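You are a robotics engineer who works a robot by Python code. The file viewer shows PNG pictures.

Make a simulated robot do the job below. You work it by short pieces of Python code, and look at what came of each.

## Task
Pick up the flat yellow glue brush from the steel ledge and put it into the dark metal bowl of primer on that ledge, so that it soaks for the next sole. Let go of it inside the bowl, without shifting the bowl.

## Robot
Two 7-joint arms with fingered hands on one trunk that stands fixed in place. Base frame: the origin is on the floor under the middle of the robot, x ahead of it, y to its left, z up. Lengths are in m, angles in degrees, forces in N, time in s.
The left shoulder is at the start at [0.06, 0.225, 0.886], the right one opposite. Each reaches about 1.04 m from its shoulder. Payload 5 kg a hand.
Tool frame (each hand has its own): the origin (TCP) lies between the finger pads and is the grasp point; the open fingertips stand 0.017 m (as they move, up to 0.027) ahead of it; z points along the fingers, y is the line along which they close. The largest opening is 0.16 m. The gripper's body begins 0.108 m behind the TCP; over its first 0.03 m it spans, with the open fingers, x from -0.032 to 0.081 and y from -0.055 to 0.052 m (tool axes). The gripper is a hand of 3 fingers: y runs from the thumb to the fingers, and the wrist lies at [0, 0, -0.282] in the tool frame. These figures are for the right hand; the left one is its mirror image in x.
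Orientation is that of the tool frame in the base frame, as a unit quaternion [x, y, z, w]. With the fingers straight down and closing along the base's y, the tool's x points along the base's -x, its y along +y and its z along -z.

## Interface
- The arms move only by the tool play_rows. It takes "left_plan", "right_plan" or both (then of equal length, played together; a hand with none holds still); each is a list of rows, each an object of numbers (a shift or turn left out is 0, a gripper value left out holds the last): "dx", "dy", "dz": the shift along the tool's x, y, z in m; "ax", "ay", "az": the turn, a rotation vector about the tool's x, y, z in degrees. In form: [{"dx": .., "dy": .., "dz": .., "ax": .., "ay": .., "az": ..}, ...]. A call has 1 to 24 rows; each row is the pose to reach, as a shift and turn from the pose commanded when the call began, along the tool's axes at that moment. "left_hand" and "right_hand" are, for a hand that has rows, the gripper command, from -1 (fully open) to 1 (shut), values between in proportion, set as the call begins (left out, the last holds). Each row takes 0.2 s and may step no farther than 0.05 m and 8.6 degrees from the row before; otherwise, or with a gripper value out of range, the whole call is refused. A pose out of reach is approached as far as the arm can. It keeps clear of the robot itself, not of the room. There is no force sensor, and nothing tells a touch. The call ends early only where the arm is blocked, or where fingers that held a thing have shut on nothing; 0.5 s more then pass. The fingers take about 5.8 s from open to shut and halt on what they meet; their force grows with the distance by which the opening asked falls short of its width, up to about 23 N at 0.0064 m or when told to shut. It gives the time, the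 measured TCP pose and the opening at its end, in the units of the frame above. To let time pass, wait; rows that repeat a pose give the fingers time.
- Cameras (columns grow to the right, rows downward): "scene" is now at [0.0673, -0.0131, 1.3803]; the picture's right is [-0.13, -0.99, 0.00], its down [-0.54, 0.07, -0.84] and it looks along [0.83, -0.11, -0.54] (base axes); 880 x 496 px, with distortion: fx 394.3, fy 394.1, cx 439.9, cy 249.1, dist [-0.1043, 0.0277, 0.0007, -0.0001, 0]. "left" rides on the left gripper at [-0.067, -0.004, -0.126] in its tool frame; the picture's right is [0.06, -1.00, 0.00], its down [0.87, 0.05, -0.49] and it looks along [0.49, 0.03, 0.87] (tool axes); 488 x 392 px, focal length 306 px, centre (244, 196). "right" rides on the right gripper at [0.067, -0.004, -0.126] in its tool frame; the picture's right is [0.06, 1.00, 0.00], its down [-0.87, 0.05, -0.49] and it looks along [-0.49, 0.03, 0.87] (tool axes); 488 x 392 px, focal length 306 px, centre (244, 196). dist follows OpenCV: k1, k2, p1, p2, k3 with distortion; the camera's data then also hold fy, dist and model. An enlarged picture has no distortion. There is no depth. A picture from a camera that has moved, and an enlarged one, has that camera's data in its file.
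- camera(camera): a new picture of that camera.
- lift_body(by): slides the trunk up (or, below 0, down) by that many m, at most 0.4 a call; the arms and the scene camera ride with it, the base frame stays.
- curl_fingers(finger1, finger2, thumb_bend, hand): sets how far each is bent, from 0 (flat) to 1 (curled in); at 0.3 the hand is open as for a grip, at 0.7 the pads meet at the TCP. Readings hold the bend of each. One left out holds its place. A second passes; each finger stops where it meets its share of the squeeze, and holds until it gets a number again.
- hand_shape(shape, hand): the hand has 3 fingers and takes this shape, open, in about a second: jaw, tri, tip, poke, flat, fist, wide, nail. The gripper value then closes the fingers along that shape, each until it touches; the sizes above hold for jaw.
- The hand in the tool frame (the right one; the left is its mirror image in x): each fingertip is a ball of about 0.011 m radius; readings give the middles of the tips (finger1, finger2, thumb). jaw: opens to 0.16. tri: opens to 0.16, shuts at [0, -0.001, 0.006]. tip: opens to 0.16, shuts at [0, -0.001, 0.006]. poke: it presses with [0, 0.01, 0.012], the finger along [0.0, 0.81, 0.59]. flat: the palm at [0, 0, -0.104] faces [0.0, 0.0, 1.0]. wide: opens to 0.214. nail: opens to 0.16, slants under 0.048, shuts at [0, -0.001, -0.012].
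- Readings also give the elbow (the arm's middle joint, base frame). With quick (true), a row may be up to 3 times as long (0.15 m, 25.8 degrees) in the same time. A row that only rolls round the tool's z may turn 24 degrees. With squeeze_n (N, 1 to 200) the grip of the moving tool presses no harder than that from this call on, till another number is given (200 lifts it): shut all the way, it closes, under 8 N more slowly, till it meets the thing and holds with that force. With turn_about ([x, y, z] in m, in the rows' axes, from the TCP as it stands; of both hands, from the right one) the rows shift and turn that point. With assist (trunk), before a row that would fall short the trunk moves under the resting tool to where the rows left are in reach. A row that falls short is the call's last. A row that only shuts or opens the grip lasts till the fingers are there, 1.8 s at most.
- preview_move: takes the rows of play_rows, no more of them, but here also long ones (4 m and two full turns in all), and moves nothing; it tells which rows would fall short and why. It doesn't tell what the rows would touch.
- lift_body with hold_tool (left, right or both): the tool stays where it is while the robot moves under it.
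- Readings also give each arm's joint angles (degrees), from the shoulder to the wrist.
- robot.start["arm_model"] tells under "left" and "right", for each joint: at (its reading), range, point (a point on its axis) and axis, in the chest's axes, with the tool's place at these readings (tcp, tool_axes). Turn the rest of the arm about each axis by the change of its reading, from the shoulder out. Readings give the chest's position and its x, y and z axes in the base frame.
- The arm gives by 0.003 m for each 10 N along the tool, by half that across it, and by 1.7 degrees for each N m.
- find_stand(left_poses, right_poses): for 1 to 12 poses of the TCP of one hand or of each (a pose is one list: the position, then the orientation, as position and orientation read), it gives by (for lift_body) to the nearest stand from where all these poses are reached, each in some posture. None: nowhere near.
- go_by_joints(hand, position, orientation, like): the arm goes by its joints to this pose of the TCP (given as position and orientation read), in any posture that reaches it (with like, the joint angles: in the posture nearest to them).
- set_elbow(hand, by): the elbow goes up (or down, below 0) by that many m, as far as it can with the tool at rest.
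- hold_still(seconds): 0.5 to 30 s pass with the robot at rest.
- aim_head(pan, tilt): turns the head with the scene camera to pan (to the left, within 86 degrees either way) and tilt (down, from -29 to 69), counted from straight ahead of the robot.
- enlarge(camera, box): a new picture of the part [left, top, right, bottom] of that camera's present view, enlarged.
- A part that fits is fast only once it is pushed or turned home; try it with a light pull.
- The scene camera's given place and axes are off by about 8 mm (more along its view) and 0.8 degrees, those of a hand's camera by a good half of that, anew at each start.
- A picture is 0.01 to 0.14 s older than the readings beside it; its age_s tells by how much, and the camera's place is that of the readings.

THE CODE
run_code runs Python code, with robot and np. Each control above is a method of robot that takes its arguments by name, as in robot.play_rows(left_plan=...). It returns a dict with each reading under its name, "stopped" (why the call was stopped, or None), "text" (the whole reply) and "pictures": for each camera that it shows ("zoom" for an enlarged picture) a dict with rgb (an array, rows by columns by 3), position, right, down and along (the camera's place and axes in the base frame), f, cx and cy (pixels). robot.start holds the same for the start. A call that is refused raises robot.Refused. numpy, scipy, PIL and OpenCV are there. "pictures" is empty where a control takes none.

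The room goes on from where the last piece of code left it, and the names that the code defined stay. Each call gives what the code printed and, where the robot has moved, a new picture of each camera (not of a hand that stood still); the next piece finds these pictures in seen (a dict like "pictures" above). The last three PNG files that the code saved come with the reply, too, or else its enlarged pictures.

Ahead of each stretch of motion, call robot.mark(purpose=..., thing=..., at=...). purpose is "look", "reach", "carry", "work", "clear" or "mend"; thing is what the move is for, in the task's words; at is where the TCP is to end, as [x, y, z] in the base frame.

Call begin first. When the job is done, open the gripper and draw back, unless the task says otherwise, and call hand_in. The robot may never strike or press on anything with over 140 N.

Request:
begin()

```text
The code runs in /workdir/runs/start0.
clock: 0.0
left_position: [0.5902, 0.2237, 1.0597]
left_orientation: [0.0, 1.0, 0.0, 0.0]
left_width: 0.1597
left_shape: jaw
left_bend: [0.3, 0.3, 0.3]
left_fingertips: [[-0.0155, 0.0908, 0.0059], [0.0154, 0.0912, 0.0062], [0.0001, -0.0921, 0.0051]]
left_joint angles: [-24.6, 26.0, -14.1, 57.2, -58.5, 126.5, 54.6]
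left_elbow: [0.2557, 0.2671, 1.2341]
right_position: [0.611, -0.2607, 1.0647]
right_orientation: [0.0, 1.0, 0.0, 0.0]
right_width: 0.1598
right_shape: jaw
right_bend: [0.3, 0.3, 0.3]
right_fingertips: [[0.015, 0.0906, 0.007], [-0.015, 0.09, 0.0067], [0.0004, -0.0926, 0.006]]
right_joint angles: [-14.5, 28.7, -3.5, 49.5, -67.7, 133.0, -132.0]
right_elbow: [0.2829, -0.2884, 1.2169]
trunk travel left (down, up): [-0.274, 0.316]
chest position: [0.001, 0.0003, 0.8851]
chest axes: [[1.0, 0.0, -0.0001], [0.0, 1.0, 0.0], [0.0001, 0.0, 1.0]]
head pan, tilt: [-7.6, 32.7]
at 0 s; pictures: scene, right, left
```

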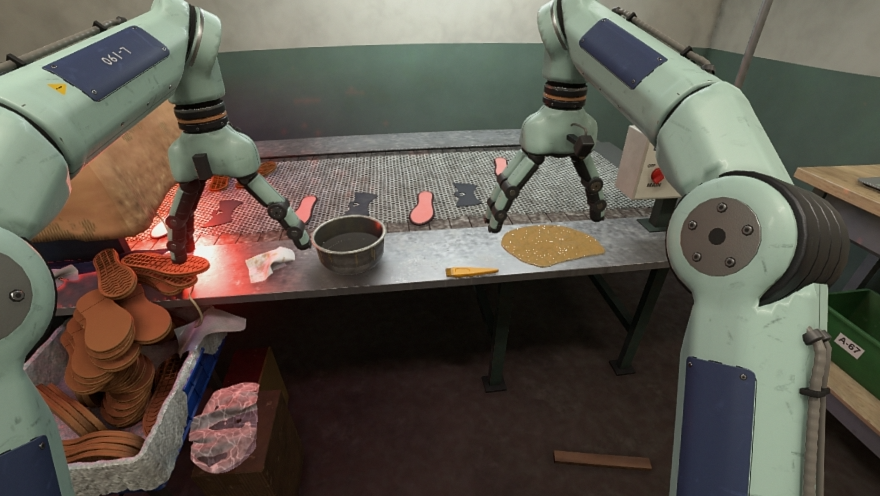

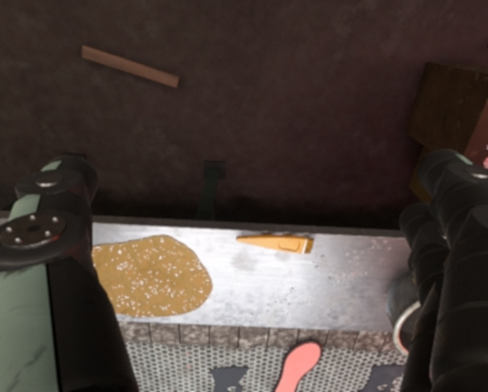

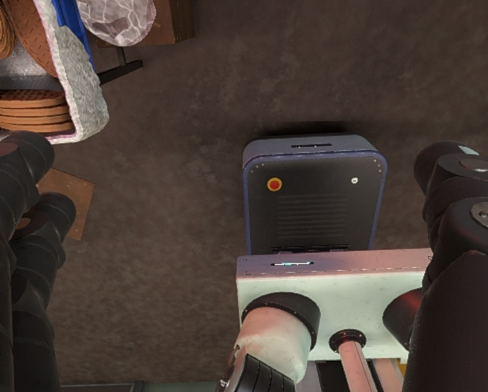

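```python
from PIL import Image
import cv2
print(robot.start.keys())
for k,p in robot.start['pictures'].items():
    print(k,{a:b for a,b in p.items() if a!='rgb'})
print(robot.start['arm_model'])
z1=robot.enlarge(camera='scene',box=[420,240,520,300])['pictures']['zoom']
z2=robot.enlarge(camera='scene',box=[290,200,410,285])['pictures']['zoom']
z3=robot.enlarge(camera='right',box=[225,205,325,285])['pictures']['zoom']
for z in (z1,z2,z3): print({a:b for a,b in z.items() if a!='rgb'}, z['rgb'].shape)
```

```text
dict_keys(['stopped', 'text', 'clock', 'left_position', 'left_orientation', 'left_width', 'left_shape', 'left_bend', 'left_fingertips', 'left_joint angles', 'left_elbow', 'right_position', 'right_orientation', 'right_width', 'right_shape', 'right_bend', 'right_fingertips', 'right_joint angles', 'right_elbow', 'trunk travel left (down, up)', 'chest position', 'chest axes', 'head pan, tilt', 'pictures', 'arm_model'])
scene {'position': array([ 0.0673, -0.0131,  1.3803]), 'right': array([-0.133 , -0.9911,  0.    ]), 'down': array([-0.5351,  0.0718, -0.8417]), 'along': array([ 0.8342, -0.1119, -0.5399]), 'f': 394.3, 'cx': 439.9, 'cy': 249.1, 'fy': 394.1, 'dist': array([-1.043e-01,  2.770e-02,  7.000e-04, -1.000e-04,  0.000e+00]), 'model': 'radial', 'age_s': 0.039}
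right {'position': array([ 0.5449, -0.2657,  1.1903]), 'right': array([-6.130e-02,  9.981e-01,  7.000e-04]), 'down': array([0.8692, 0.0531, 0.4916]), 'along': array([ 0.4906,  0.0308, -0.8708]), 'f': 305.6, 'cx': 244.0, 'cy': 196.0, 'age_s': 0.046}
left {'position': array([0.6577, 0.2186, 1.1878]), 'right': array([-6.180e-02, -9.981e-01, -3.000e-04]), 'down': array([-0.8691,  0.0537,  0.4918]), 'along': array([-0.4908,  0.0306, -0.8707]), 'f': 305.6, 'cx': 244.0, 'cy': 196.0, 'age_s': 0.035}
{'left': {'at': [-24.56, 25.99, -14.13, 57.24, -58.51, 126.46, 54.58], 'range': [[-129.0, 129.0], [-84.0, 118.0], [-147.0, 147.0], [2.0, 147.0], [-164.0, 164.0], [-164.0, 164.0], [-172.0, 172.0]], 'point': [[0.0599, 0.1663, -0.1603], [0.0599, 0.2248, 0.0001], [0.1079, 0.2414, 0.1094], [0.2547, 0.2691, 0.3507], [0.3584, 0.2615, 0.4099], [0.5909, 0.2233, 0.4569], [0.5909, 0.2233, 0.3869]], 'axis': [[-0.0001, 0.3429, 0.9394], [0.4156, 0.8544, -0.3119], [-0.3984, -0.1372, -0.9069], [0.2034, 0.9509, -0.2332], [-0.9677, 0.1591, -0.1956], [-0.5019, 0.7057, 0.5001], [-0.0001, 0.0001, 1.0]], 'slides': [False, False, False, False, False, False, False], 'tcp': [0.5909, 0.2232, 0.1751], 'tool_axes': [[-1.0, 0.0, -0.0001], [-0.0001, 1.0, -0.0001], [0.0001, -0.0001, -1.0]]}, 'right': {'at': [-14.48, 28.7, -3.5, 49.45, -67.65, 133.04, -132.03], 'range': [[-129.0, 129.0], [-84.0, 118.0], [-147.0, 147.0], [2.0, 147.0], [-164.0, 164.0], [-164.0, 164.0], [-172.0, 172.0]], 'point': [[0.0599, -0.1663, -0.1603], [0.0599, -0.2248, 0.0001], [0.1159, -0.2475, 0.1043], [0.2802, -0.2881, 0.3322], [0.3805, -0.2884, 0.3974], [0.6106, -0.2603, 0.4604], [0.6107, -0.2603, 0.3904]], 'axis': [[0.0001, 0.3429, -0.9394], [-0.2501, 0.9095, 0.332], [0.4649, -0.188, 0.8652], [-0.1977, 0.9305, 0.3084], [0.958, 0.1167, 0.262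], [0.5805, 0.6429, -0.4998], [0.0004, 0.0002, -1.0]], 'slides': [False, False, False, False, False, False, False], 'tcp': [0.6107, -0.2603, 0.1786], 'tool_axes': [[-1.0, 0.0008, -0.0004], [0.0008, 1.0, 0.0002], [0.0004, 0.0002, -1.0]]}}
{'position': array([ 0.0673, -0.0131,  1.3803]), 'right': array([-0.133 , -0.9911,  0.    ]), 'down': array([-0.5351,  0.0718, -0.8417]), 'along': array([ 0.8342, -0.1119, -0.5399]), 'f': 3247.8, 'cx': 190.1, 'cy': 75.5, 'age_s': 0.039} (497, 880, 3)
{'position': array([ 0.0673, -0.0131,  1.3803]), 'right': array([-0.133 , -0.9911,  0.    ]), 'down': array([-0.5351,  0.0718, -0.8417]), 'along': array([ 0.8342, -0.1119, -0.5399]), 'f': 2270.1, 'cx': 964.7, 'cy': 287.6, 'age_s': 0.039} (497, 880, 3)
{'position': array([ 0.5449, -0.2657,  1.1903]), 'right': array([-6.130e-02,  9.981e-01,  7.000e-04]), 'down': array([0.8692, 0.0531, 0.4916]), 'along': array([ 0.4906,  0.0308, -0.8708]), 'f': 1491.5, 'cx': 92.7, 'cy': -43.1, 'age_s': 0.046} (392, 488, 3)
at 0 s; pictures: 002_zoom.png, 003_zoom.png, 004_zoom.png
```

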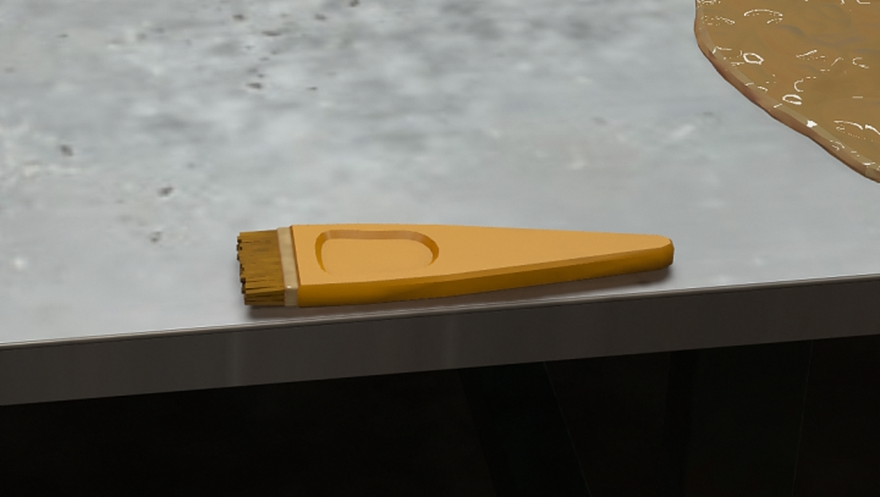

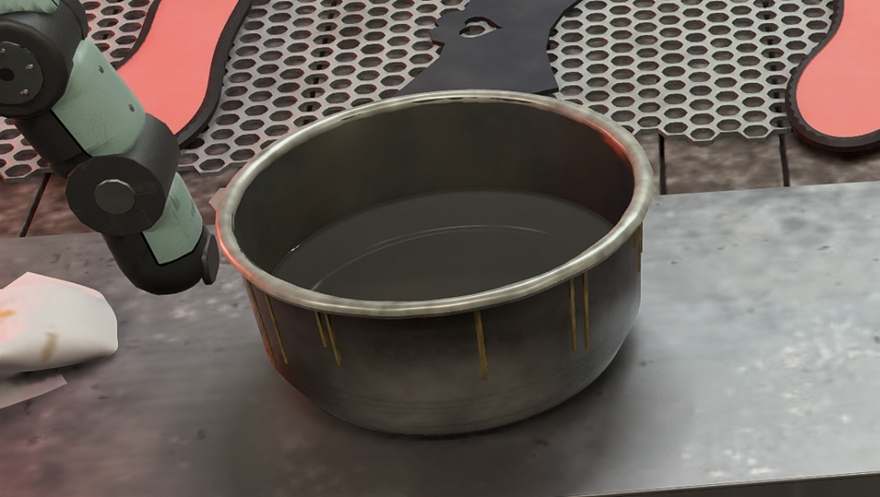

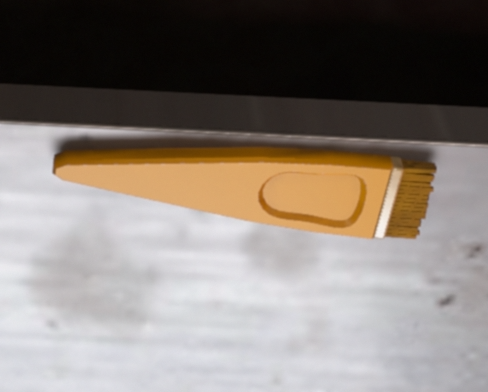

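```python
def ray(p,u,v):
    if 'dist' in p:
        K=np.array([[p['f'],0,p['cx']],[0,p['fy'],p['cy']],[0,0,1]])
        x,y=cv2.undistortPoints(np.array([[[u,v]]],float),K,np.array(p['dist']))[0,0]
    else:
        x,y=(u-p['cx'])/p['f'],(v-p['cy'])/p['f']
    d=x*np.array(p['right'])+y*np.array(p['down'])+np.array(p['along'])
    return np.array(p['position']),d/np.linalg.norm(d)
def tri(*rs):
    A=np.zeros((3,3));b=np.zeros(3)
    for o,d in rs:
        M=np.eye(3)-np.outer(d,d);A+=M;b+=M@o
    X=np.linalg.solve(A,b)
    return X,[np.linalg.norm(np.cross(X-o,d)) for o,d in rs]
def onz(p,u,v,z):
    o,d=ray(p,u,v);return o+d*(z-o[2])/d[2]
def proj(p,X):
    d=np.array(X)-p['position'];c=np.array([d@p['right'],d@p['down'],d@p['along']])
    if 'dist' in p:
        K=np.array([[p['f'],0,p['cx']],[0,p['fy'],p['cy']],[0,0,1]])
        return cv2.projectPoints(c[None],np.zeros(3),np.zeros(3),K,np.array(p['dist']))[0][0,0]
    return np.array([p['cx']+p['f']*c[0]/c[2],p['cy']+p['f']*c[1]/c[2]])
np.set_printoptions(precision=4,suppress=True)
for n,a,b in [('far ferrule corner',(291,226),(374,237)),('near ferrule corner',(299,285),(391,167)),('tip',(671,241),(55,171)),('recess end',(439,252),(259,197)),('bristle far',(239,233),(416,238))]:
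    print(n,tri(ray(z1,*a),ray(z3,*b)))
z4=robot.enlarge(camera='right',box=[340,240,488,380])['pictures']['zoom']
z5=robot.enlarge(camera='right',box=[80,200,240,330])['pictures']['zoom']
z6=robot.enlarge(camera='scene',box=[480,205,630,290])['pictures']['zoom']
```

```text
far ferrule corner (array([ 0.8628, -0.1518,  0.8069]), [np.float64(0.0014885234723966269), np.float64(0.001488523472396735)])
near ferrule corner (array([ 0.8356, -0.15  ,  0.8046]), [np.float64(0.0016085891758951401), np.float64(0.0016085891758949515)])
tip (array([ 0.8341, -0.2604,  0.8137]), [np.float64(0.0012449357700451372), np.float64(0.0012449357700451947)])
recess end (array([ 0.8467, -0.1931,  0.8066]), [np.float64(0.0005233028411421823), np.float64(0.0005233028411420448)])
bristle far (array([ 0.8657, -0.1364,  0.8034]), [np.float64(0.0018279533580228833), np.float64(0.0018279533580228282)])
at 0 s; pictures: 005_zoom.png, 006_zoom.png, 007_zoom.png
```

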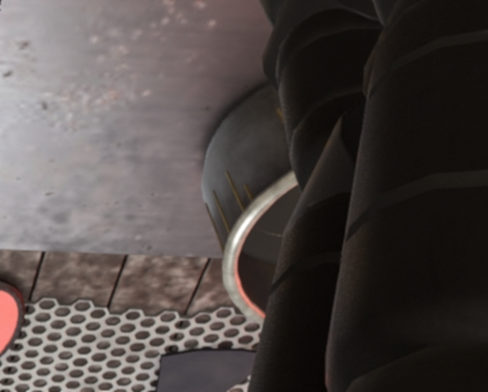

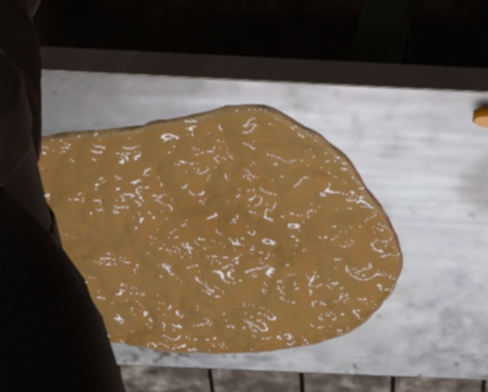

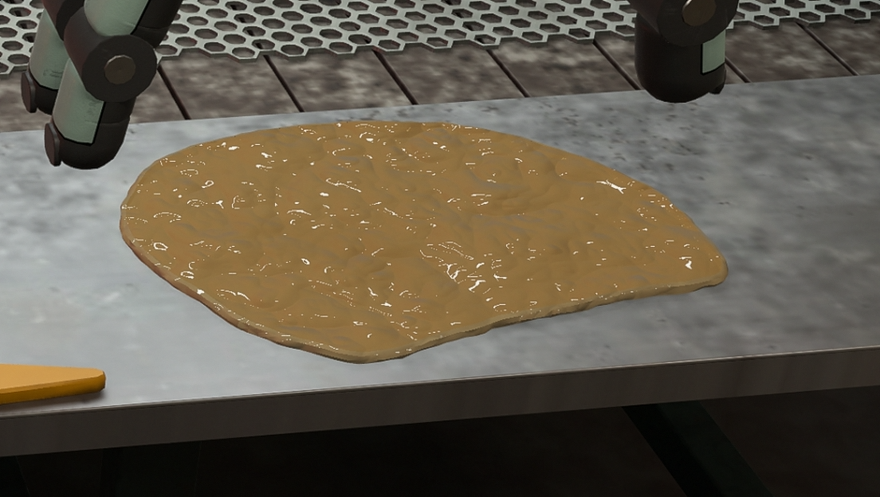

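```python
from scipy.optimize import least_squares
from scipy.spatial.transform import Rotation as R, Slerp
S=robot.start['pictures']['scene'];RC=robot.start['pictures']['right']
for zl in (0.78,0.795,0.81):
    print('z',zl)
    print(' edge scene',onz(z1,0,346,zl),onz(z1,879,277,zl),' right',onz(z3,0,121,zl),onz(z3,487,145,zl))
    print(' far edge scene',onz(z6,150,123,zl),onz(z2,800,187,zl),' right',onz(z5,300,371,zl),onz(z4,100,253,zl))
    print(' long edge',onz(S,230,297,zl),onz(S,660,261,zl))
rim=[(217,225),(232,180),(280,140),(350,108),(460,90),(560,99),(620,127),(654,180),(640,228),(580,272),(500,303),(400,318),(300,307),(240,274)]
for zr in (0.85,0.86,0.87,0.88,0.89):
    P=np.array([onz(z2,u,v,zr) for u,v in rim])
    r=least_squares(lambda q:np.linalg.norm(P[:,:2]-q[:2],axis=1)-q[2],[0.9,0.1,0.08])
    Q=np.array([onz(z4,u,v,zr) for u,v in [(223,270),(235,222),(262,192),(292,171),(235,304),(262,324)]])
    print(zr,r.x,np.abs(r.fun).max(), np.linalg.norm(Q[:,:2]-r.x[:2],axis=1))
base=[(330,415),(380,431),(440,436),(500,428),(560,403),(595,379)]
P=np.array([onz(z2,u,v,0.795) for u,v in base]);r=least_squares(lambda q:np.linalg.norm(P[:,:2]-q[:2],axis=1)-q[2],[0.9,0.1,0.08]);print(r.x,r.fun)
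```

```text
z 0.78
 edge scene [ 0.852  -0.0602  0.78  ] [ 0.8508 -0.3352  0.78  ]  right [ 0.8413 -0.2785  0.78  ] [ 0.8412 -0.1128  0.78  ]
 far edge scene [ 1.1035 -0.3613  0.78  ] [ 1.1035 -0.0647  0.78  ]  right [ 1.0773 -0.3647  0.78  ] [ 1.0788 -0.0159  0.78  ]
 long edge [0.8491 0.3972 0.78  ] [ 0.8532 -0.7355  0.78  ]
z 0.795
 edge scene [ 0.8324 -0.0591  0.795 ] [ 0.8312 -0.3271  0.795 ]  right [ 0.8305 -0.278   0.795 ] [ 0.8304 -0.1184  0.795 ]
 far edge scene [ 1.0777 -0.3526  0.795 ] [ 1.0776 -0.0634  0.795 ]  right [ 1.0579 -0.3611  0.795 ] [ 1.0592 -0.025   0.795 ]
 long edge [0.8296 0.3869 0.795 ] [ 0.8336 -0.7175  0.795 ]
z 0.81
 edge scene [ 0.8128 -0.0579  0.81  ] [ 0.8116 -0.3191  0.81  ]  right [ 0.8196 -0.2775  0.81  ] [ 0.8196 -0.124   0.81  ]
 far edge scene [ 1.0518 -0.3439  0.81  ] [ 1.0517 -0.0621  0.81  ]  right [ 1.0384 -0.3574  0.81  ] [ 1.0397 -0.0342  0.81  ]
 long edge [0.81   0.3767 0.81  ] [ 0.814  -0.6994  0.81  ]
0.85 [0.9982 0.1075 0.1014] 0.002797437600972133 [0.0866 0.1022 0.1097 0.1142 0.0765 0.0692]
0.86 [0.9806 0.1052 0.0995] 0.0027446856666735464 [0.0929 0.1056 0.1109 0.1136 0.0839 0.0761]
0.87 [0.9631 0.103  0.0976] 0.0026919336353409123 [0.0993 0.1095 0.1128 0.1138 0.0913 0.0832]
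0.88 [0.9455 0.1007 0.0957] 0.0026391813730973768 [0.1059 0.1138 0.1153 0.1148 0.0987 0.0904]
0.89 [0.928  0.0984 0.0938] 0.002586429720386238 [0.1126 0.1185 0.1184 0.1165 0.1061 0.0978]
[0.957  0.1027 0.0732] [ 0.0003 -0.0006  0.0001  0.0007 -0.0006  0.0002]
at 0 s; pictures: none, as the robot has not moved
```

```python
h1=robot.enlarge(camera='scene',box=[460,100,640,245])['pictures']['zoom']
h2=robot.enlarge(camera='scene',box=[150,120,330,275])['pictures']['zoom']
h3=robot.enlarge(camera='scene',box=[470,170,550,240])['pictures']['zoom']
def Rm(zdir,ydir):
    z=np.array(zdir,float);z/=np.linalg.norm(z);y=np.array(ydir,float);y-=z*(y@z);y/=np.linalg.norm(y)
    return R.from_matrix(np.c_[np.cross(y,z),y,z])
for t in (0,4,6,8,10,14):
  for s in (1,-1):
    r=Rm([np.sin(np.radians(t)),0,-np.cos(np.radians(t))],[s,0,0])
    o=robot.find_stand(right_poses=[[0.846,-0.195,0.815]+list(r.as_quat())])
    print(t,s,o['text'])
```

```text
0 1 by: None
0 -1 by: None
4 1 by: None
4 -1 by: None
6 1 by: None
6 -1 by: None
8 1 by: None
8 -1 by: None
10 1 by: None
10 -1 by: None
14 1 by: 0.2
14 -1 by: 0.2
at 0 s; pictures: scene, 008_zoom.png, 009_zoom.png, 010_zoom.png
```

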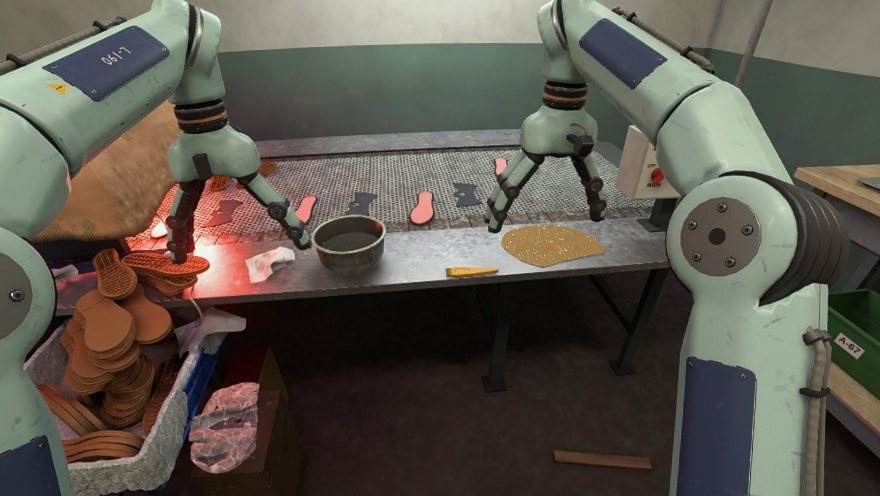

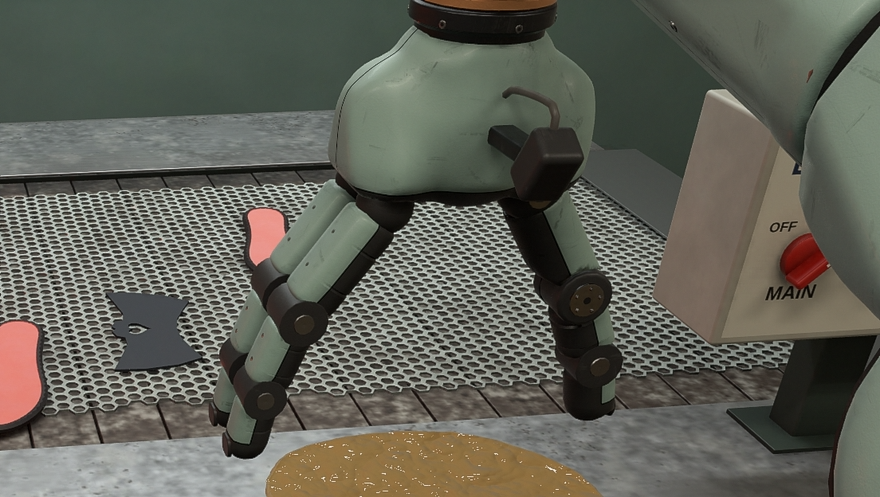

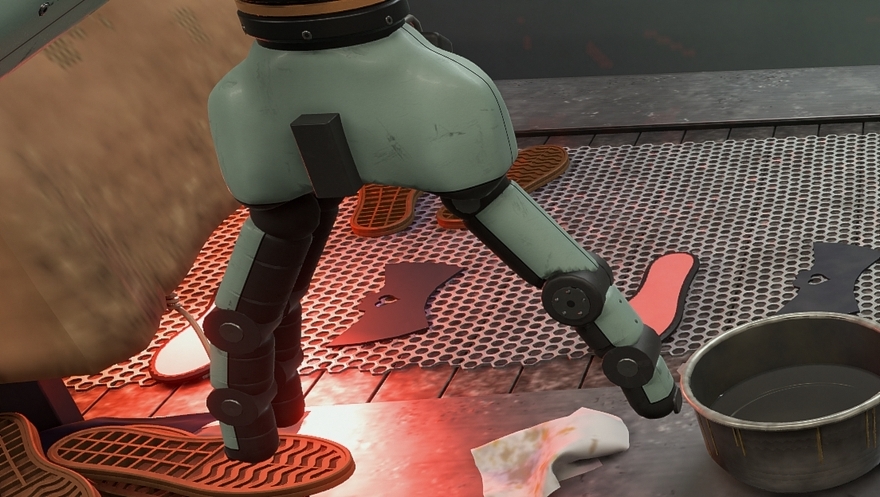

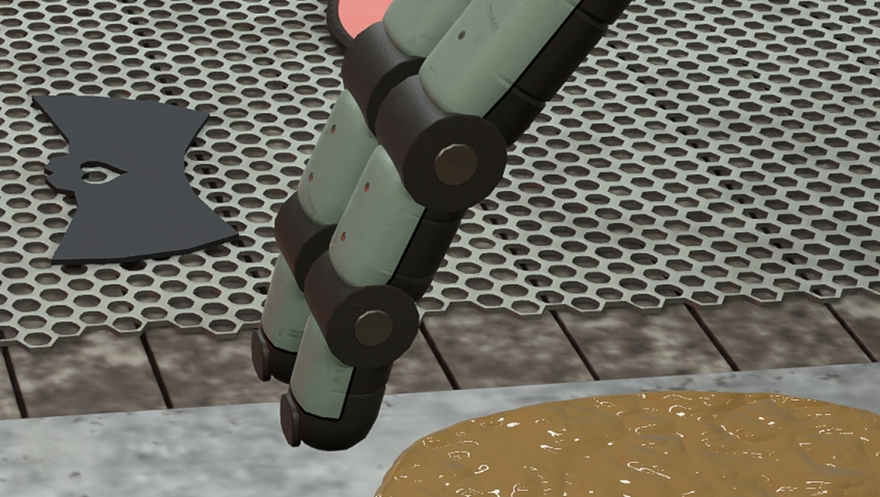

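```python
AM=robot.start['arm_model']['right']
def fk(q,chest=(0.001,0.0003,0.8851),AM=AM):
    Rr=np.eye(3);t=np.zeros(3);pts=[]
    for i in range(7):
        p=np.array(AM['point'][i]);a=np.array(AM['axis'][i]);a/=np.linalg.norm(a)
        pts.append(Rr@p+t+chest)
        Ri=R.from_rotvec(a*np.radians(q[i]-AM['at'][i])).as_matrix()
        t=t+Rr@(p-Ri@p);Rr=Rr@Ri
    return Rr@np.array(AM['tcp'])+t+chest,Rr@np.array(AM['tool_axes']).T,np.array(pts)
q=list(AM['at'])
for e in (2,8,12,16,20,25,30,35,40,50):
    q[3]=e;_,_,P=fk(q);print(e,np.linalg.norm(P[5]-P[1]).round(4))
for t in (10.5,11,12,13):
    r=Rm([np.sin(np.radians(t)),0,-np.cos(np.radians(t))],[1,0,0])
    p=np.array([0.846,-0.195,0.815]);w=p-0.282*r.apply([0,0,1])
    print(t,robot.find_stand(right_poses=[list(p)+list(r.as_quat())])['text'],np.hypot(w[0]-.061,w[1]+.2245),w[2])
u=np.array([0.957-0.061,0.102+0.2245,0]);u/=np.linalg.norm(u);n=np.array([-u[1],u[0],0])
for back in (0,0.02,0.04):
  for t in (35,40,45,50,55):
    res=[]
    for s in (1,-1):
        r=Rm(u*np.sin(np.radians(t))+[0,0,-np.cos(np.radians(t))],s*n)
        p=np.array([0.957,0.102,0.86])-back*u;w=p-0.282*r.apply([0,0,1])
        res.append(robot.find_stand(right_poses=[list(p)+list(r.as_quat())])['text'])
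    print(back,t,res,np.hypot(w[0]-.061,w[1]+.2245).round(4),w[2].round(3))
```

```text
2 0.7562
8 0.7586
12 0.759
16 0.7585
20 0.7571
25 0.754
30 0.7495
35 0.7436
40 0.7363
50 0.7174
10.5 by: None 0.7342024710699528 1.0922778839330352
11 by: None 0.7317867113863875 1.0918188657322412
12 by: None 0.7269676977146647 1.0908376234069332
13 by: None 0.722166581427616 1.0897723582694363
0 35 ['by: None', 'by: None'] 0.7919 1.091
0 40 ['by: None', 'by: None'] 0.7724 1.076
0 45 ['by: None', 'by: None'] 0.7542 1.059
0 50 ['by: None', 'by: None'] 0.7376 1.041
0 55 ['by: None', 'by: None'] 0.7226 1.022
0.02 35 ['by: None', 'by: None'] 0.7719 1.091
0.02 40 ['by: None', 'by: None'] 0.7524 1.076
0.02 45 ['by: None', 'by: None'] 0.7342 1.059
0.02 50 ['by: 0.1', 'by: 0.1'] 0.7176 1.041
0.02 55 ['by: 0.1', 'by: 0.1'] 0.7026 1.022
0.04 35 ['by: None', 'by: None'] 0.7519 1.091
0.04 40 ['by: None', 'by: None'] 0.7324 1.076
0.04 45 ['by: 0.1', 'by: 0.1'] 0.7142 1.059
0.04 50 ['by: 0.1', 'by: 0.1'] 0.6976 1.041
0.04 55 ['by: 0.1', 'by: 0.1'] 0.6826 1.022
at 0 s; pictures: scene
```

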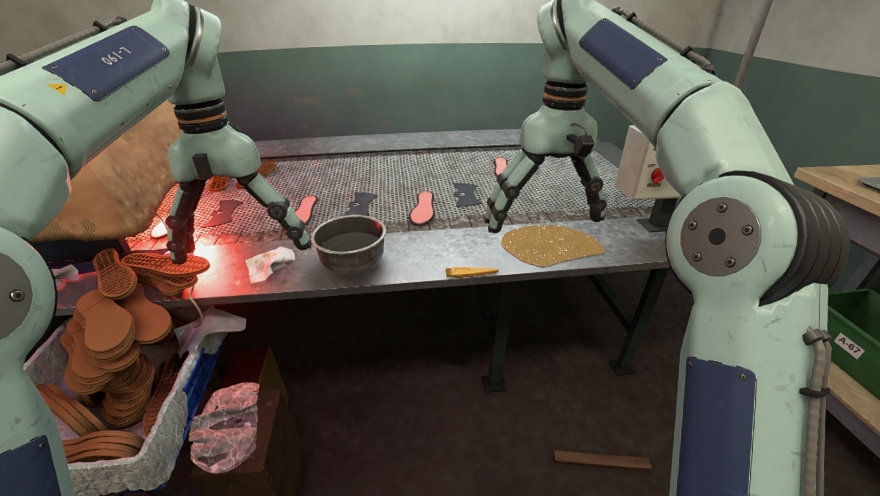

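```python
cur_p=np.array(robot.start['right_position']);cur_R=R.from_quat(robot.start['right_orientation'])
def row(p,r,p0=None,r0=None):
    p0=cur_p if p0 is None else p0; r0=cur_R if r0 is None else r0
    d=r0.inv().apply(np.array(p)-p0);a=(r0.inv()*r).as_rotvec(degrees=True)
    return dict(dx=float(d[0]),dy=float(d[1]),dz=float(d[2]),ax=float(a[0]),ay=float(a[1]),az=float(a[2]))
sh=np.array([0.0609,-0.2245,0.8852])
for dx in (0.01,0.02,0.03,0.04,0.05,0.06,0.08):
    p=cur_p+[dx,0,0]
    o=robot.preview_move(right_plan=[row(p,cur_R)])
    print(dx,np.linalg.norm(p+[0,0,.282]-sh).round(4),o['text'])
for d in (0.72,0.73,0.74,0.745,0.75,0.755,0.76):
    p=sh+[d,0.03,-0.282]
    o=robot.preview_move(right_plan=[row(sh+[0.6,0.03,-0.282],cur_R),row(p,cur_R)])
    print(d,o['text'])
```

```text
0.01 0.7266 every row is in reach
right fingertips at the last pose, as now bent (base frame): [[0.606, -0.17, 1.057], [0.636, -0.17, 1.057], [0.621, -0.352, 1.059]]
0.02 0.7344 every row is in reach
right fingertips at the last pose, as now bent (base frame): [[0.616, -0.17, 1.057], [0.646, -0.17, 1.057], [0.631, -0.352, 1.059]]
0.03 0.7422 every row is in reach
right fingertips at the last pose, as now bent (base frame): [[0.626, -0.17, 1.057], [0.656, -0.17, 1.057], [0.641, -0.352, 1.059]]
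0.04 0.75 every row is in reach
right fingertips at the last pose, as now bent (base frame): [[0.636, -0.17, 1.057], [0.666, -0.17, 1.057], [0.651, -0.352, 1.059]]
0.05 0.7579 every row is in reach
right fingertips at the last pose, as now bent (base frame): [[0.646, -0.17, 1.057], [0.676, -0.17, 1.057], [0.661, -0.352, 1.059]]
0.06 0.7658 right hand would fall short: row 1 (row 1: joint 6 at its end (1 is at the shoulder); short by 0.009 m and 0.0 degrees; the last pose is in reach with the trunk moved by 0.15 m; with assist the robot looks for a place from which the rows are in reach)
right fingertips at the last pose, as now bent (base frame): [[0.656, -0.17, 1.057], [0.686, -0.17, 1.057], [0.671, -0.352, 1.059]]
0.08 0.7819 right hand would fall short: row 1 (row 1: joint 6 at its end (1 is at the shoulder); short by 0.029 m and 0.0 degrees; the last pose is in reach with the trunk moved by 0.15 m; with assist the robot looks for a place from which the rows are in reach)
right fingertips at the last pose, as now bent (base frame): [[0.676, -0.17, 1.057], [0.706, -0.17, 1.057], [0.691, -0.352, 1.059]]
0.72 every row is in reach
right fingertips at the last pose, as now bent (base frame): [[0.766, -0.104, 0.596], [0.796, -0.104, 0.596], [0.781, -0.286, 0.598]]
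0.73 every row is in reach
right fingertips at the last pose, as now bent (base frame): [[0.776, -0.104, 0.596], [0.806, -0.104, 0.596], [0.791, -0.286, 0.598]]
0.74 every row is in reach
right fingertips at the last pose, as now bent (base frame): [[0.786, -0.104, 0.596], [0.816, -0.104, 0.596], [0.801, -0.286, 0.598]]
0.745 every row is in reach
right fingertips at the last pose, as now bent (base frame): [[0.791, -0.104, 0.596], [0.821, -0.104, 0.596], [0.806, -0.286, 0.598]]
0.75 every row is in reach
right fingertips at the last pose, as now bent (base frame): [[0.796, -0.104, 0.596], [0.826, -0.104, 0.596], [0.811, -0.286, 0.598]]
0.755 every row is in reach
right fingertips at the last pose, as now bent (base frame): [[0.801, -0.104, 0.596], [0.831, -0.104, 0.596], [0.816, -0.286, 0.598]]
0.76 every row is in reach
right fingertips at the last pose, as now bent (base frame): [[0.806, -0.104, 0.596], [0.836, -0.104, 0.596], [0.821, -0.286, 0.598]]
at 0 s; pictures: scene
```

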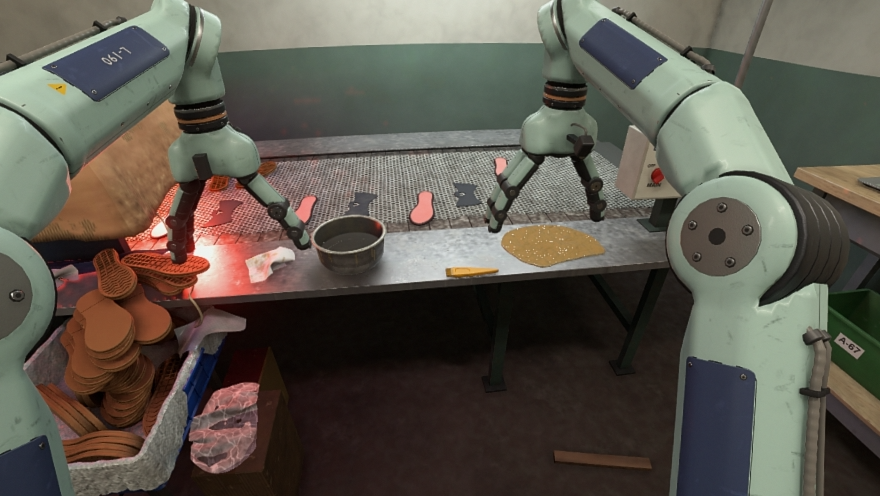

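```python
robot.mark(purpose='reach',thing='flat yellow glue brush',at=[0.846,-0.195,0.80])
o=robot.lift_body(by=0.19,hold_tool='right');print(o['text'])
o=robot.hand_shape(shape='nail',hand='right');print(o['text'])
last=o
b1=robot.enlarge(camera='scene',box=[420,295,520,355])['pictures']['zoom']
b2=robot.enlarge(camera='scene',box=[295,255,425,345])['pictures']['zoom']
b3=robot.enlarge(camera='scene',box=[440,210,620,350])['pictures']['zoom']
```

```text
clock: 3.3
left_position: [0.5903, 0.2232, 1.25]
left_orientation: [0.0, 1.0, 0.0, 0.0]
left_width: 0.1597
left_shape: jaw
left_bend: [0.3, 0.3, 0.3]
left_fingertips: [[-0.0155, 0.0908, 0.0059], [0.0154, 0.0912, 0.0062], [0.0001, -0.0921, 0.0051]]
left_joint angles: [-24.4, 26.0, -14.0, 57.3, -58.4, 126.3, 54.7]
left_elbow: [0.2539, 0.268, 1.4255]
right_position: [0.6092, -0.2602, 1.0624]
right_orientation: [0.0, 1.0, 0.0, 0.0]
right_width: 0.1598
right_shape: jaw
right_bend: [0.3, 0.3, 0.3]
right_fingertips: [[0.0143, 0.0908, 0.0058], [-0.015, 0.09, 0.0067], [0.0004, -0.0926, 0.006]]
right_joint angles: [-5.0, 25.4, 1.6, 84.1, -47.3, 88.0, -102.6]
right_elbow: [0.266, -0.3267, 1.4072]
trunk travel left (down, up): [-0.464, 0.126]
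chest position: [-0.0014, 0.001, 1.0758]
chest axes: [[1.0, 0.0, 0.0], [0.0, 1.0, 0.0], [0.0, 0.0, 1.0]]
head pan, tilt: [-7.6, 32.7]
clock: 4.2
left_position: [0.5904, 0.2233, 1.2501]
left_orientation: [0.0, 1.0, 0.0, 0.0]
left_width: 0.1597
left_shape: jaw
left_bend: [0.3, 0.3, 0.3]
left_fingertips: [[-0.0155, 0.0908, 0.0059], [0.0154, 0.0912, 0.0062], [0.0001, -0.0921, 0.0051]]
left_joint angles: [-24.4, 26.0, -14.0, 57.3, -58.5, 126.3, 54.7]
left_elbow: [0.2539, 0.268, 1.4255]
right_position: [0.6093, -0.2601, 1.0628]
right_orientation: [0.0, 1.0, 0.0, 0.0]
right_width: 0.1598
right_shape: nail
right_bend: [0.3, 0.3, 0.3]
right_fingertips: [[0.0154, 0.0906, 0.0071], [-0.015, 0.09, 0.0067], [0.0004, -0.0926, 0.006]]
right_joint angles: [-5.0, 25.4, 1.6, 84.0, -47.3, 88.1, -102.7]
right_elbow: [0.266, -0.3267, 1.4072]
trunk travel left (down, up): [-0.464, 0.126]
chest position: [-0.0013, 0.001, 1.0756]
chest axes: [[1.0, 0.0, -0.0001], [0.0, 1.0, 0.0], [0.0001, 0.0, 1.0]]
head pan, tilt: [-7.6, 32.7]
at 4 s; pictures: scene, left, 076_zoom.png, 077_zoom.png, 078_zoom.png
```

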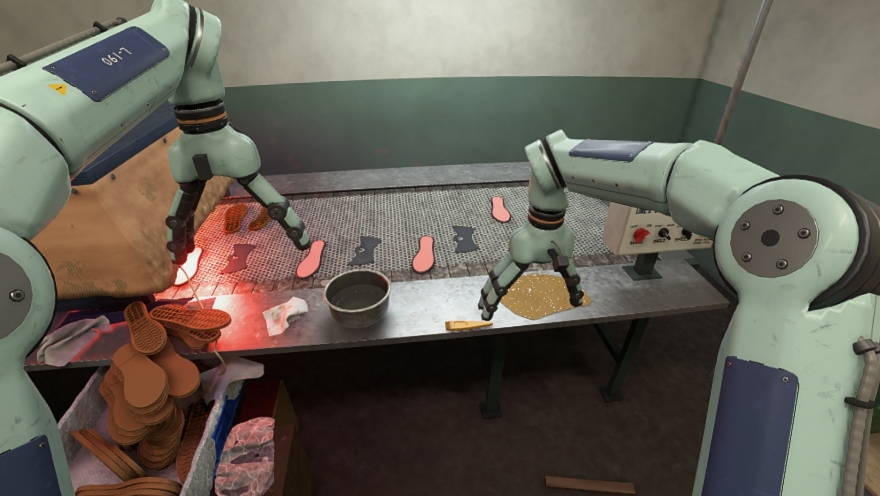

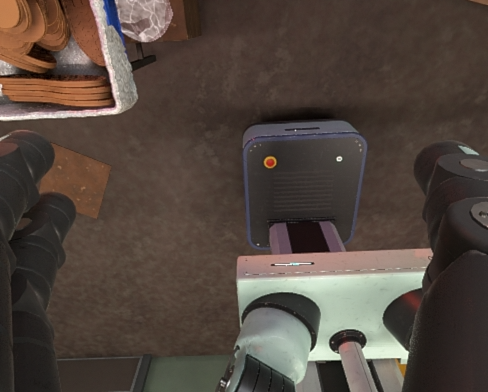

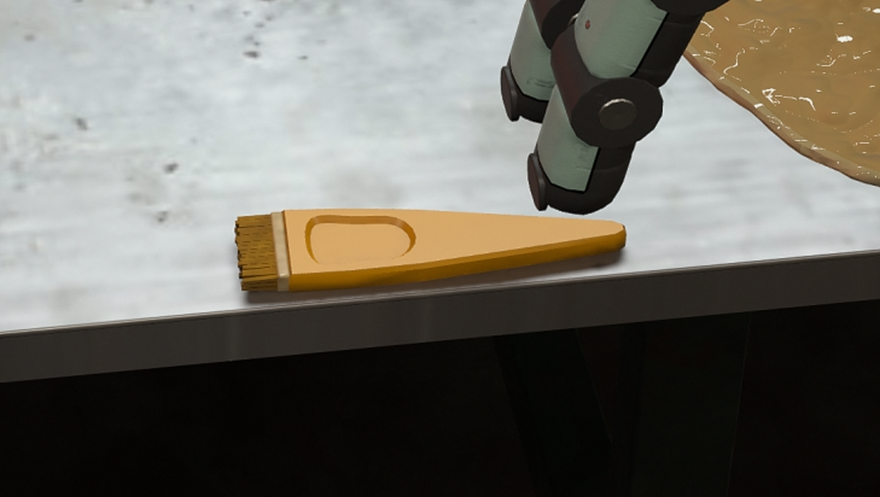

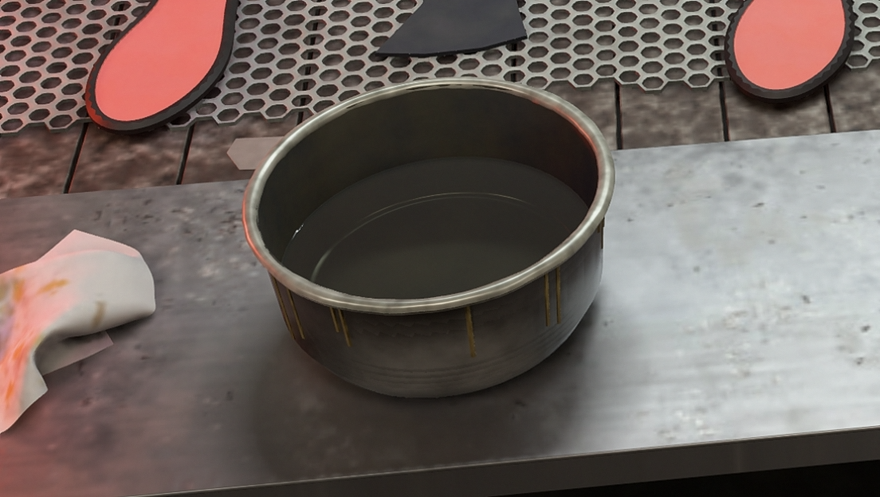

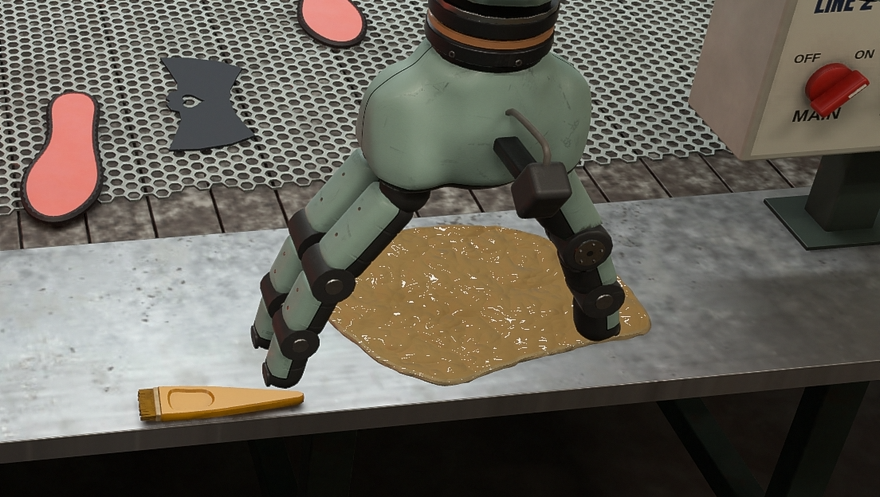

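```python
feat={'farF':[(z1,291,226),(z3,374,237),(b1,285,210)],'nearF':[(z1,299,285),(z3,391,167),(b1,291,274)],'tip':[(z1,671,241),(z3,55,171),(b1,623,227)],'rec':[(z1,439,252),(z3,259,197),(b1,416,238)]}
for n,L in feat.items():
    print(n,tri(*[ray(*l) for l in L])[0],tri(ray(*L[0]),ray(*L[2]))[0])
print('drip end',tri(ray(z2,485,379),ray(b2,472,357))[0],'drip top',tri(ray(z2,477,313),ray(b2,468,308))[0])
rim2=[(244,215),(253,178),(290,132),(350,97),(450,77),(520,84),(580,113),(614,170),(605,215),(560,265),(490,298),(400,312),(320,302),(265,267)]
for zr in (0.85,0.86,0.87,0.88,0.89):
    out=[]
    for p,rr in((z2,rim),(b2,rim2)):
        P=np.array([onz(p,u,v,zr) for u,v in rr])
        r=least_squares(lambda q:np.linalg.norm(P[:,:2]-q[:2],axis=1)-q[2],[0.9,0.1,0.08]);out.append(r.x)
    print(zr,out)
liq=[(283,255),(300,226),(340,192),(400,166),(470,157),(540,169),(585,200)]
for zr in (0.81,0.82,0.83,0.84):
    P=np.array([onz(b2,u,v,zr) for u,v in liq])
    r=least_squares(lambda q:np.linalg.norm(P[:,:2]-q[:2],axis=1)-q[2],[0.9,0.1,0.08]);print('liq',zr,r.x)
base2=[(345,381),(380,393),(425,398),(480,391),(525,372)]
P=np.array([onz(b2,u,v,0.795) for u,v in base2]);r=least_squares(lambda q:np.linalg.norm(P[:,:2]-q[:2],axis=1)-q[2],[0.9,0.1,0.08]);print('base',r.x)
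def upd(o):
    global cur_p,cur_R,last
    last=o;cur_p=np.array(o['right_position']);cur_R=R.from_quat(o['right_orientation'])
upd(last)
CH=np.array(last['chest position'])
lo,hi=np.array(AM['range']).T
def ik(p,r,q0):
    q=np.array(q0,float)
    def e(q):
        pp,RR,_=fk(q,CH);return np.r_[pp-p,0.3*R.from_matrix(RR@r.as_matrix().T).as_rotvec(),2e-5*(q-q0)]
    s=least_squares(e,np.clip(q,lo+.1,hi-.1),bounds=(lo,hi));return s.x,np.linalg.norm(s.fun[:6])
def sim(ways,q0):
    p0,r0=cur_p,cur_R;q=np.array(q0,float)
    for p,r in ways:
        sl=Slerp([0,1],R.concatenate([r0,r]))
        for s in np.linspace(0,1,9)[1:]:
            q,e=ik(p0+(np.array(p)-p0)*s,sl(s),q)
        print('  ',q.round(0),round(e,4));p0,r0=np.array(p),r
for s in (1,-1):
    rg=Rm([np.sin(np.radians(8)),0,-np.cos(np.radians(8))],[s,0,0])
    rb=Rm(u*np.sin(np.radians(45))+[0,0,-np.cos(np.radians(45))],s*n) if False else None
    uu=np.array([0.94,0.342,0]);nn=np.array([-0.342,0.94,0])
    rb=Rm(uu*np.sin(np.radians(45))+[0,0,-np.cos(np.radians(45))],s*nn)
    W=[([0.846,-0.195,0.80],rg),([0.94,0.096,0.86],rb)]
    print(s);sim(W,last['right_joint angles'])
    print(robot.preview_move(right_plan=[row(*w) for w in W])['text'])
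```

```text
farF [ 0.8644 -0.1521  0.8092] [ 0.9068 -0.1588  0.7767]
nearF [ 0.8371 -0.1501  0.8067] [ 0.8736 -0.1558  0.7778]
tip [ 0.834  -0.2608  0.8171] [ 0.8806 -0.2764  0.7782]
rec [ 0.8471 -0.1935  0.8091] [ 0.8864 -0.2028  0.7768]
drip end [0.9048 0.0867 0.8087] drip top [0.8984 0.085  0.8475]
0.85 [array([0.9982, 0.1075, 0.1014]), array([0.9969, 0.1064, 0.0998])]
0.86 [array([0.9806, 0.1052, 0.0995]), array([0.984 , 0.1047, 0.0984])]
0.87 [array([0.9631, 0.103 , 0.0976]), array([0.9711, 0.1031, 0.0971])]
0.88 [array([0.9455, 0.1007, 0.0957]), array([0.9582, 0.1014, 0.0957])]
0.89 [array([0.928 , 0.0984, 0.0938]), array([0.9453, 0.0998, 0.0943])]
liq 0.81 [0.9875 0.1047 0.0866]
liq 0.82 [0.9754 0.1031 0.0855]
liq 0.83 [0.9633 0.1016 0.0843]
liq 0.84 [0.9512 0.1    0.0832]
base [0.9677 0.1028 0.0758]
1
   [ -5.  76. -13.  31. -31.  78. -17.] 0.0
   [-16.  80.   6.  39. -50.  31. -78.] 0.0
every row is in reach
right fingertips at the last pose, as now bent (base frame): [[0.906, 0.178, 0.846], [0.926, 0.186, 0.867], [0.977, 0.01, 0.858]]
-1
   [  12.   73.   41.   50.  -90.   78. -172.] 0.0265
   [ -33.   87.  -54.   39. -115.  -34. -107.] 0.0
right hand would fall short: row 1, 2 (row 1: joint 7 at its end (1 is at the shoulder); short by 0.04 m and 10.0 degrees; another posture of the arm reaches the last pose; with assist the robot looks for a place from which the rows are in reach)
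right fingertips at the last pose, as now bent (base frame): [[0.987, 0.016, 0.867], [0.967, 0.009, 0.846], [0.914, 0.183, 0.858]]
at 4 s; pictures: scene
```

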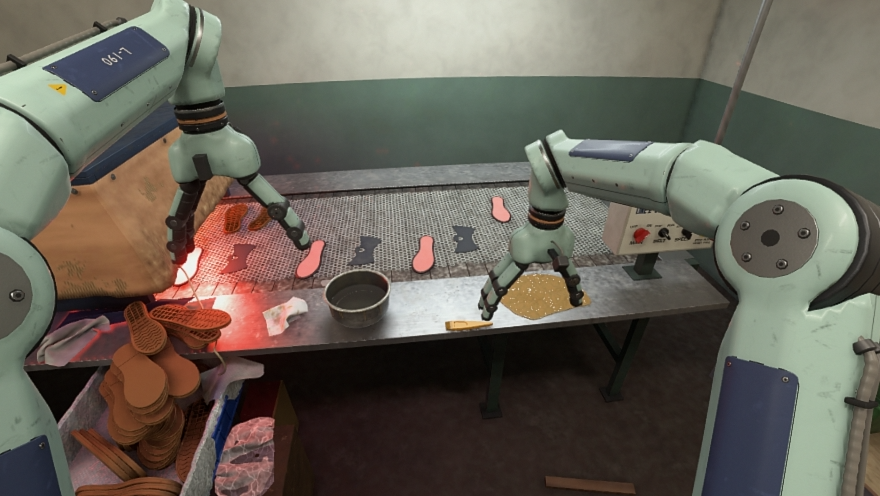

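```python
def path(ways,n,ease=True):
    # smooth curve (Bezier over the given control points), orientation slerped to the last one
    from math import comb
    Ps=[cur_p]+[np.array(w,float) for w in ways[0]];sl=Slerp([0,1],R.concatenate([cur_R,ways[1]]))
    out=[];m=len(Ps)-1
    for i in range(1,n+1):
        s=i/n
        if ease: s=0.5*s+0.5*(3*s*s-2*s**3)
        out.append((sum(comb(m,k)*s**k*(1-s)**(m-k)*Ps[k] for k in range(m+1)),sl(s)))
    return out
def grasp_R(t,yaw=0): return R.from_euler('z',yaw,degrees=True)*Rm([np.sin(np.radians(t)),0,-np.cos(np.radians(t))],[1,0,0])
tp=np.array([0.825,-0.197,0.895]);tr=grasp_R(8,-6)
W=path(([[0.76,-0.215,1.02],tp],tr),19)
rows=[row(*w) for w in W]
pv=robot.preview_move(right_plan=rows)['text'];print(pv)
assert pv.startswith('every')
robot.mark(purpose='reach',thing='flat yellow glue brush',at=list(tp))
o=robot.play_rows(right_plan=rows,right_hand=0.5);print(o['text'],o['stopped']);upd(o)
cmd_p,cmd_R=tp,tr
```

```text
every row is in reach
right fingertips at the last pose, as now bent (base frame): [[0.918, -0.192, 0.902], [0.915, -0.222, 0.902], [0.737, -0.188, 0.879]]
clock: 8.5
left_position: [0.59, 0.2235, 1.2502]
left_orientation: [0.0, 1.0, 0.0, 0.0]
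left_width: 0.1597
left_shape: jaw
left_bend: [0.3, 0.3, 0.3]
left_fingertips: [[-0.0155, 0.0908, 0.0059], [0.0154, 0.0912, 0.0062], [0.0001, -0.0921, 0.0051]]
left_joint angles: [-24.4, 26.0, -14.0, 57.3, -58.5, 126.3, 54.7]
left_elbow: [0.2539, 0.268, 1.4255]
right_position: [0.8265, -0.1964, 0.8962]
right_orientation: [0.742, 0.667, 0.047, 0.054]
right_width: 0.0395
right_shape: nail
right_bend: [0.65, 0.65, 0.5]
right_fingertips: [[0.015, 0.0296, -0.0123], [-0.0147, 0.03, -0.0124], [0.0002, -0.0314, -0.0132]]
right_joint angles: [-9.6, 64.7, -13.5, 41.5, -32.9, 80.2, -10.5]
right_elbow: [0.4337, -0.2207, 1.223]
right joints allow a turn about the tool's z of: [200.0, -170.0]
trunk travel left (down, up): [-0.464, 0.126]
chest position: [-0.0014, 0.0012, 1.0757]
chest axes: [[1.0, 0.0, 0.0], [0.0, 1.0, -0.0002], [0.0, 0.0002, 1.0]]
head pan, tilt: [-7.6, 32.7] None
at 8 s; pictures: scene, right
```

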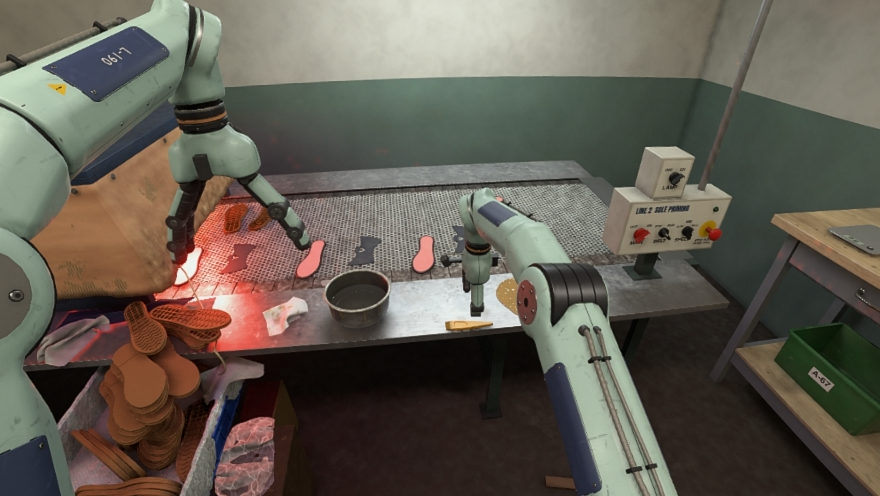

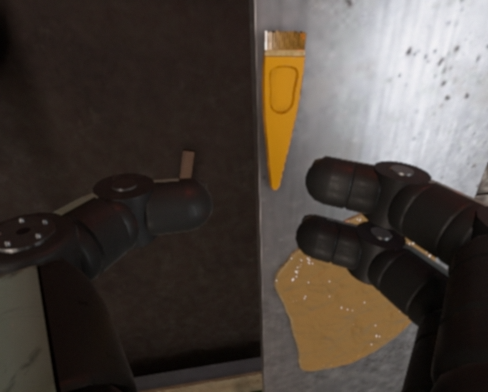

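```python
R2=seen['right'];S2=seen['scene'];st2=last
c1=robot.enlarge(camera='right',box=[230,20,340,125])['pictures']['zoom']
c2=robot.enlarge(camera='right',box=[220,110,340,205])['pictures']['zoom']
c3=robot.enlarge(camera='scene',box=[435,270,515,345])['pictures']['zoom']
```

```text
at 8 s; pictures: 086_zoom.png, 087_zoom.png, 088_zoom.png
```

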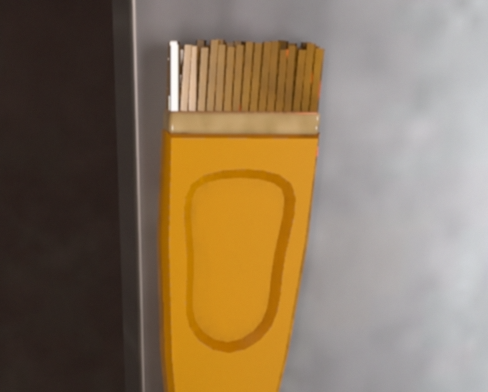

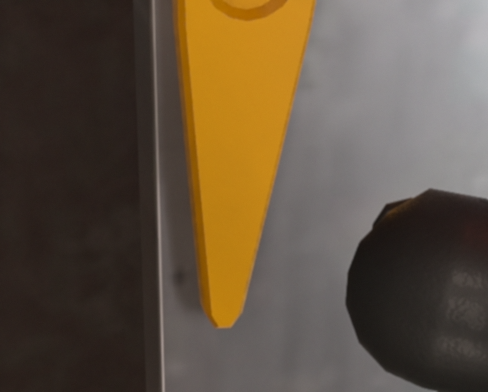

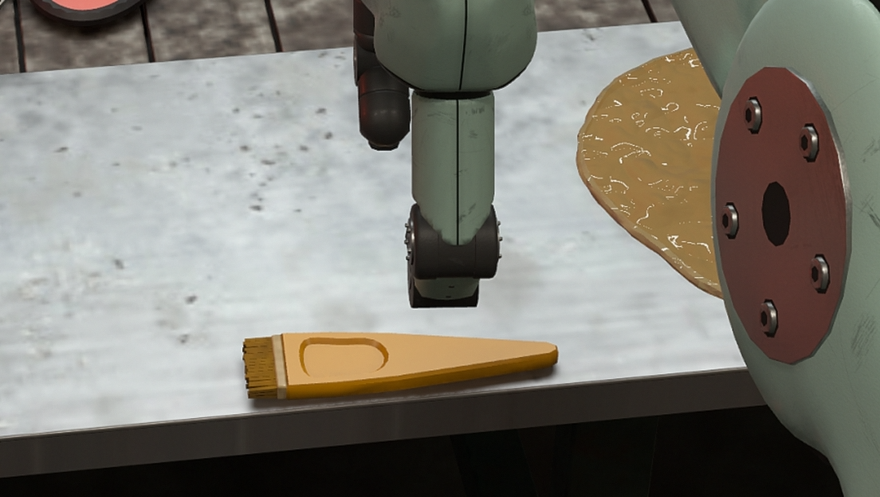

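```python
d1=robot.enlarge(camera='right',box=[140,165,230,245])['pictures']['zoom']
d2=robot.enlarge(camera='right',box=[275,145,405,275])['pictures']['zoom']
d3=robot.enlarge(camera='right',box=[360,20,488,120])['pictures']['zoom']
def tips(st):
    r=R.from_quat(st['right_orientation']);return np.array(st['right_position'])+r.apply(np.array(st['right_fingertips']))
def draw(p,Xs,rad=0.011,gain=1):
    im=np.clip(p['rgb'].astype(float)*gain,0,255).astype(np.uint8).copy()
    for X in Xs:
        d=X-p['position'];L=np.linalg.norm(d);d/=L;a=np.cross(d,[1,0.2,0]);a/=np.linalg.norm(a);b=np.cross(d,a)
        for t in np.linspace(0,2*np.pi,40):
            q=proj(p,X+rad*(a*np.cos(t)+b*np.sin(t)));cv2.circle(im,(int(q[0]),int(q[1])),1,(0,255,0),-1)
        q=proj(p,X);print(q);cv2.circle(im,(int(q[0]),int(q[1])),2,(255,0,0),-1)
    return im
Image.fromarray(np.hstack([draw(d1,tips(st2),gain=3),draw(d2,tips(st2),gain=2)])).save('a.png')
Image.fromarray(d3['rgb']).save('b.png')
Image.fromarray(draw(c3,tips(st2))).save('c.png')
```

```text
[904.3419  33.585 ]
[849.7365 325.7546]
[171.6342 153.8318]
[182.9566  80.9908]
[149.3533 260.7874]
[-267.9405  154.9888]
[370.8939 163.1638]
[445.006  160.8594]
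[421.6576 279.5131]
at 8 s; pictures: a.png, b.png, c.png
```

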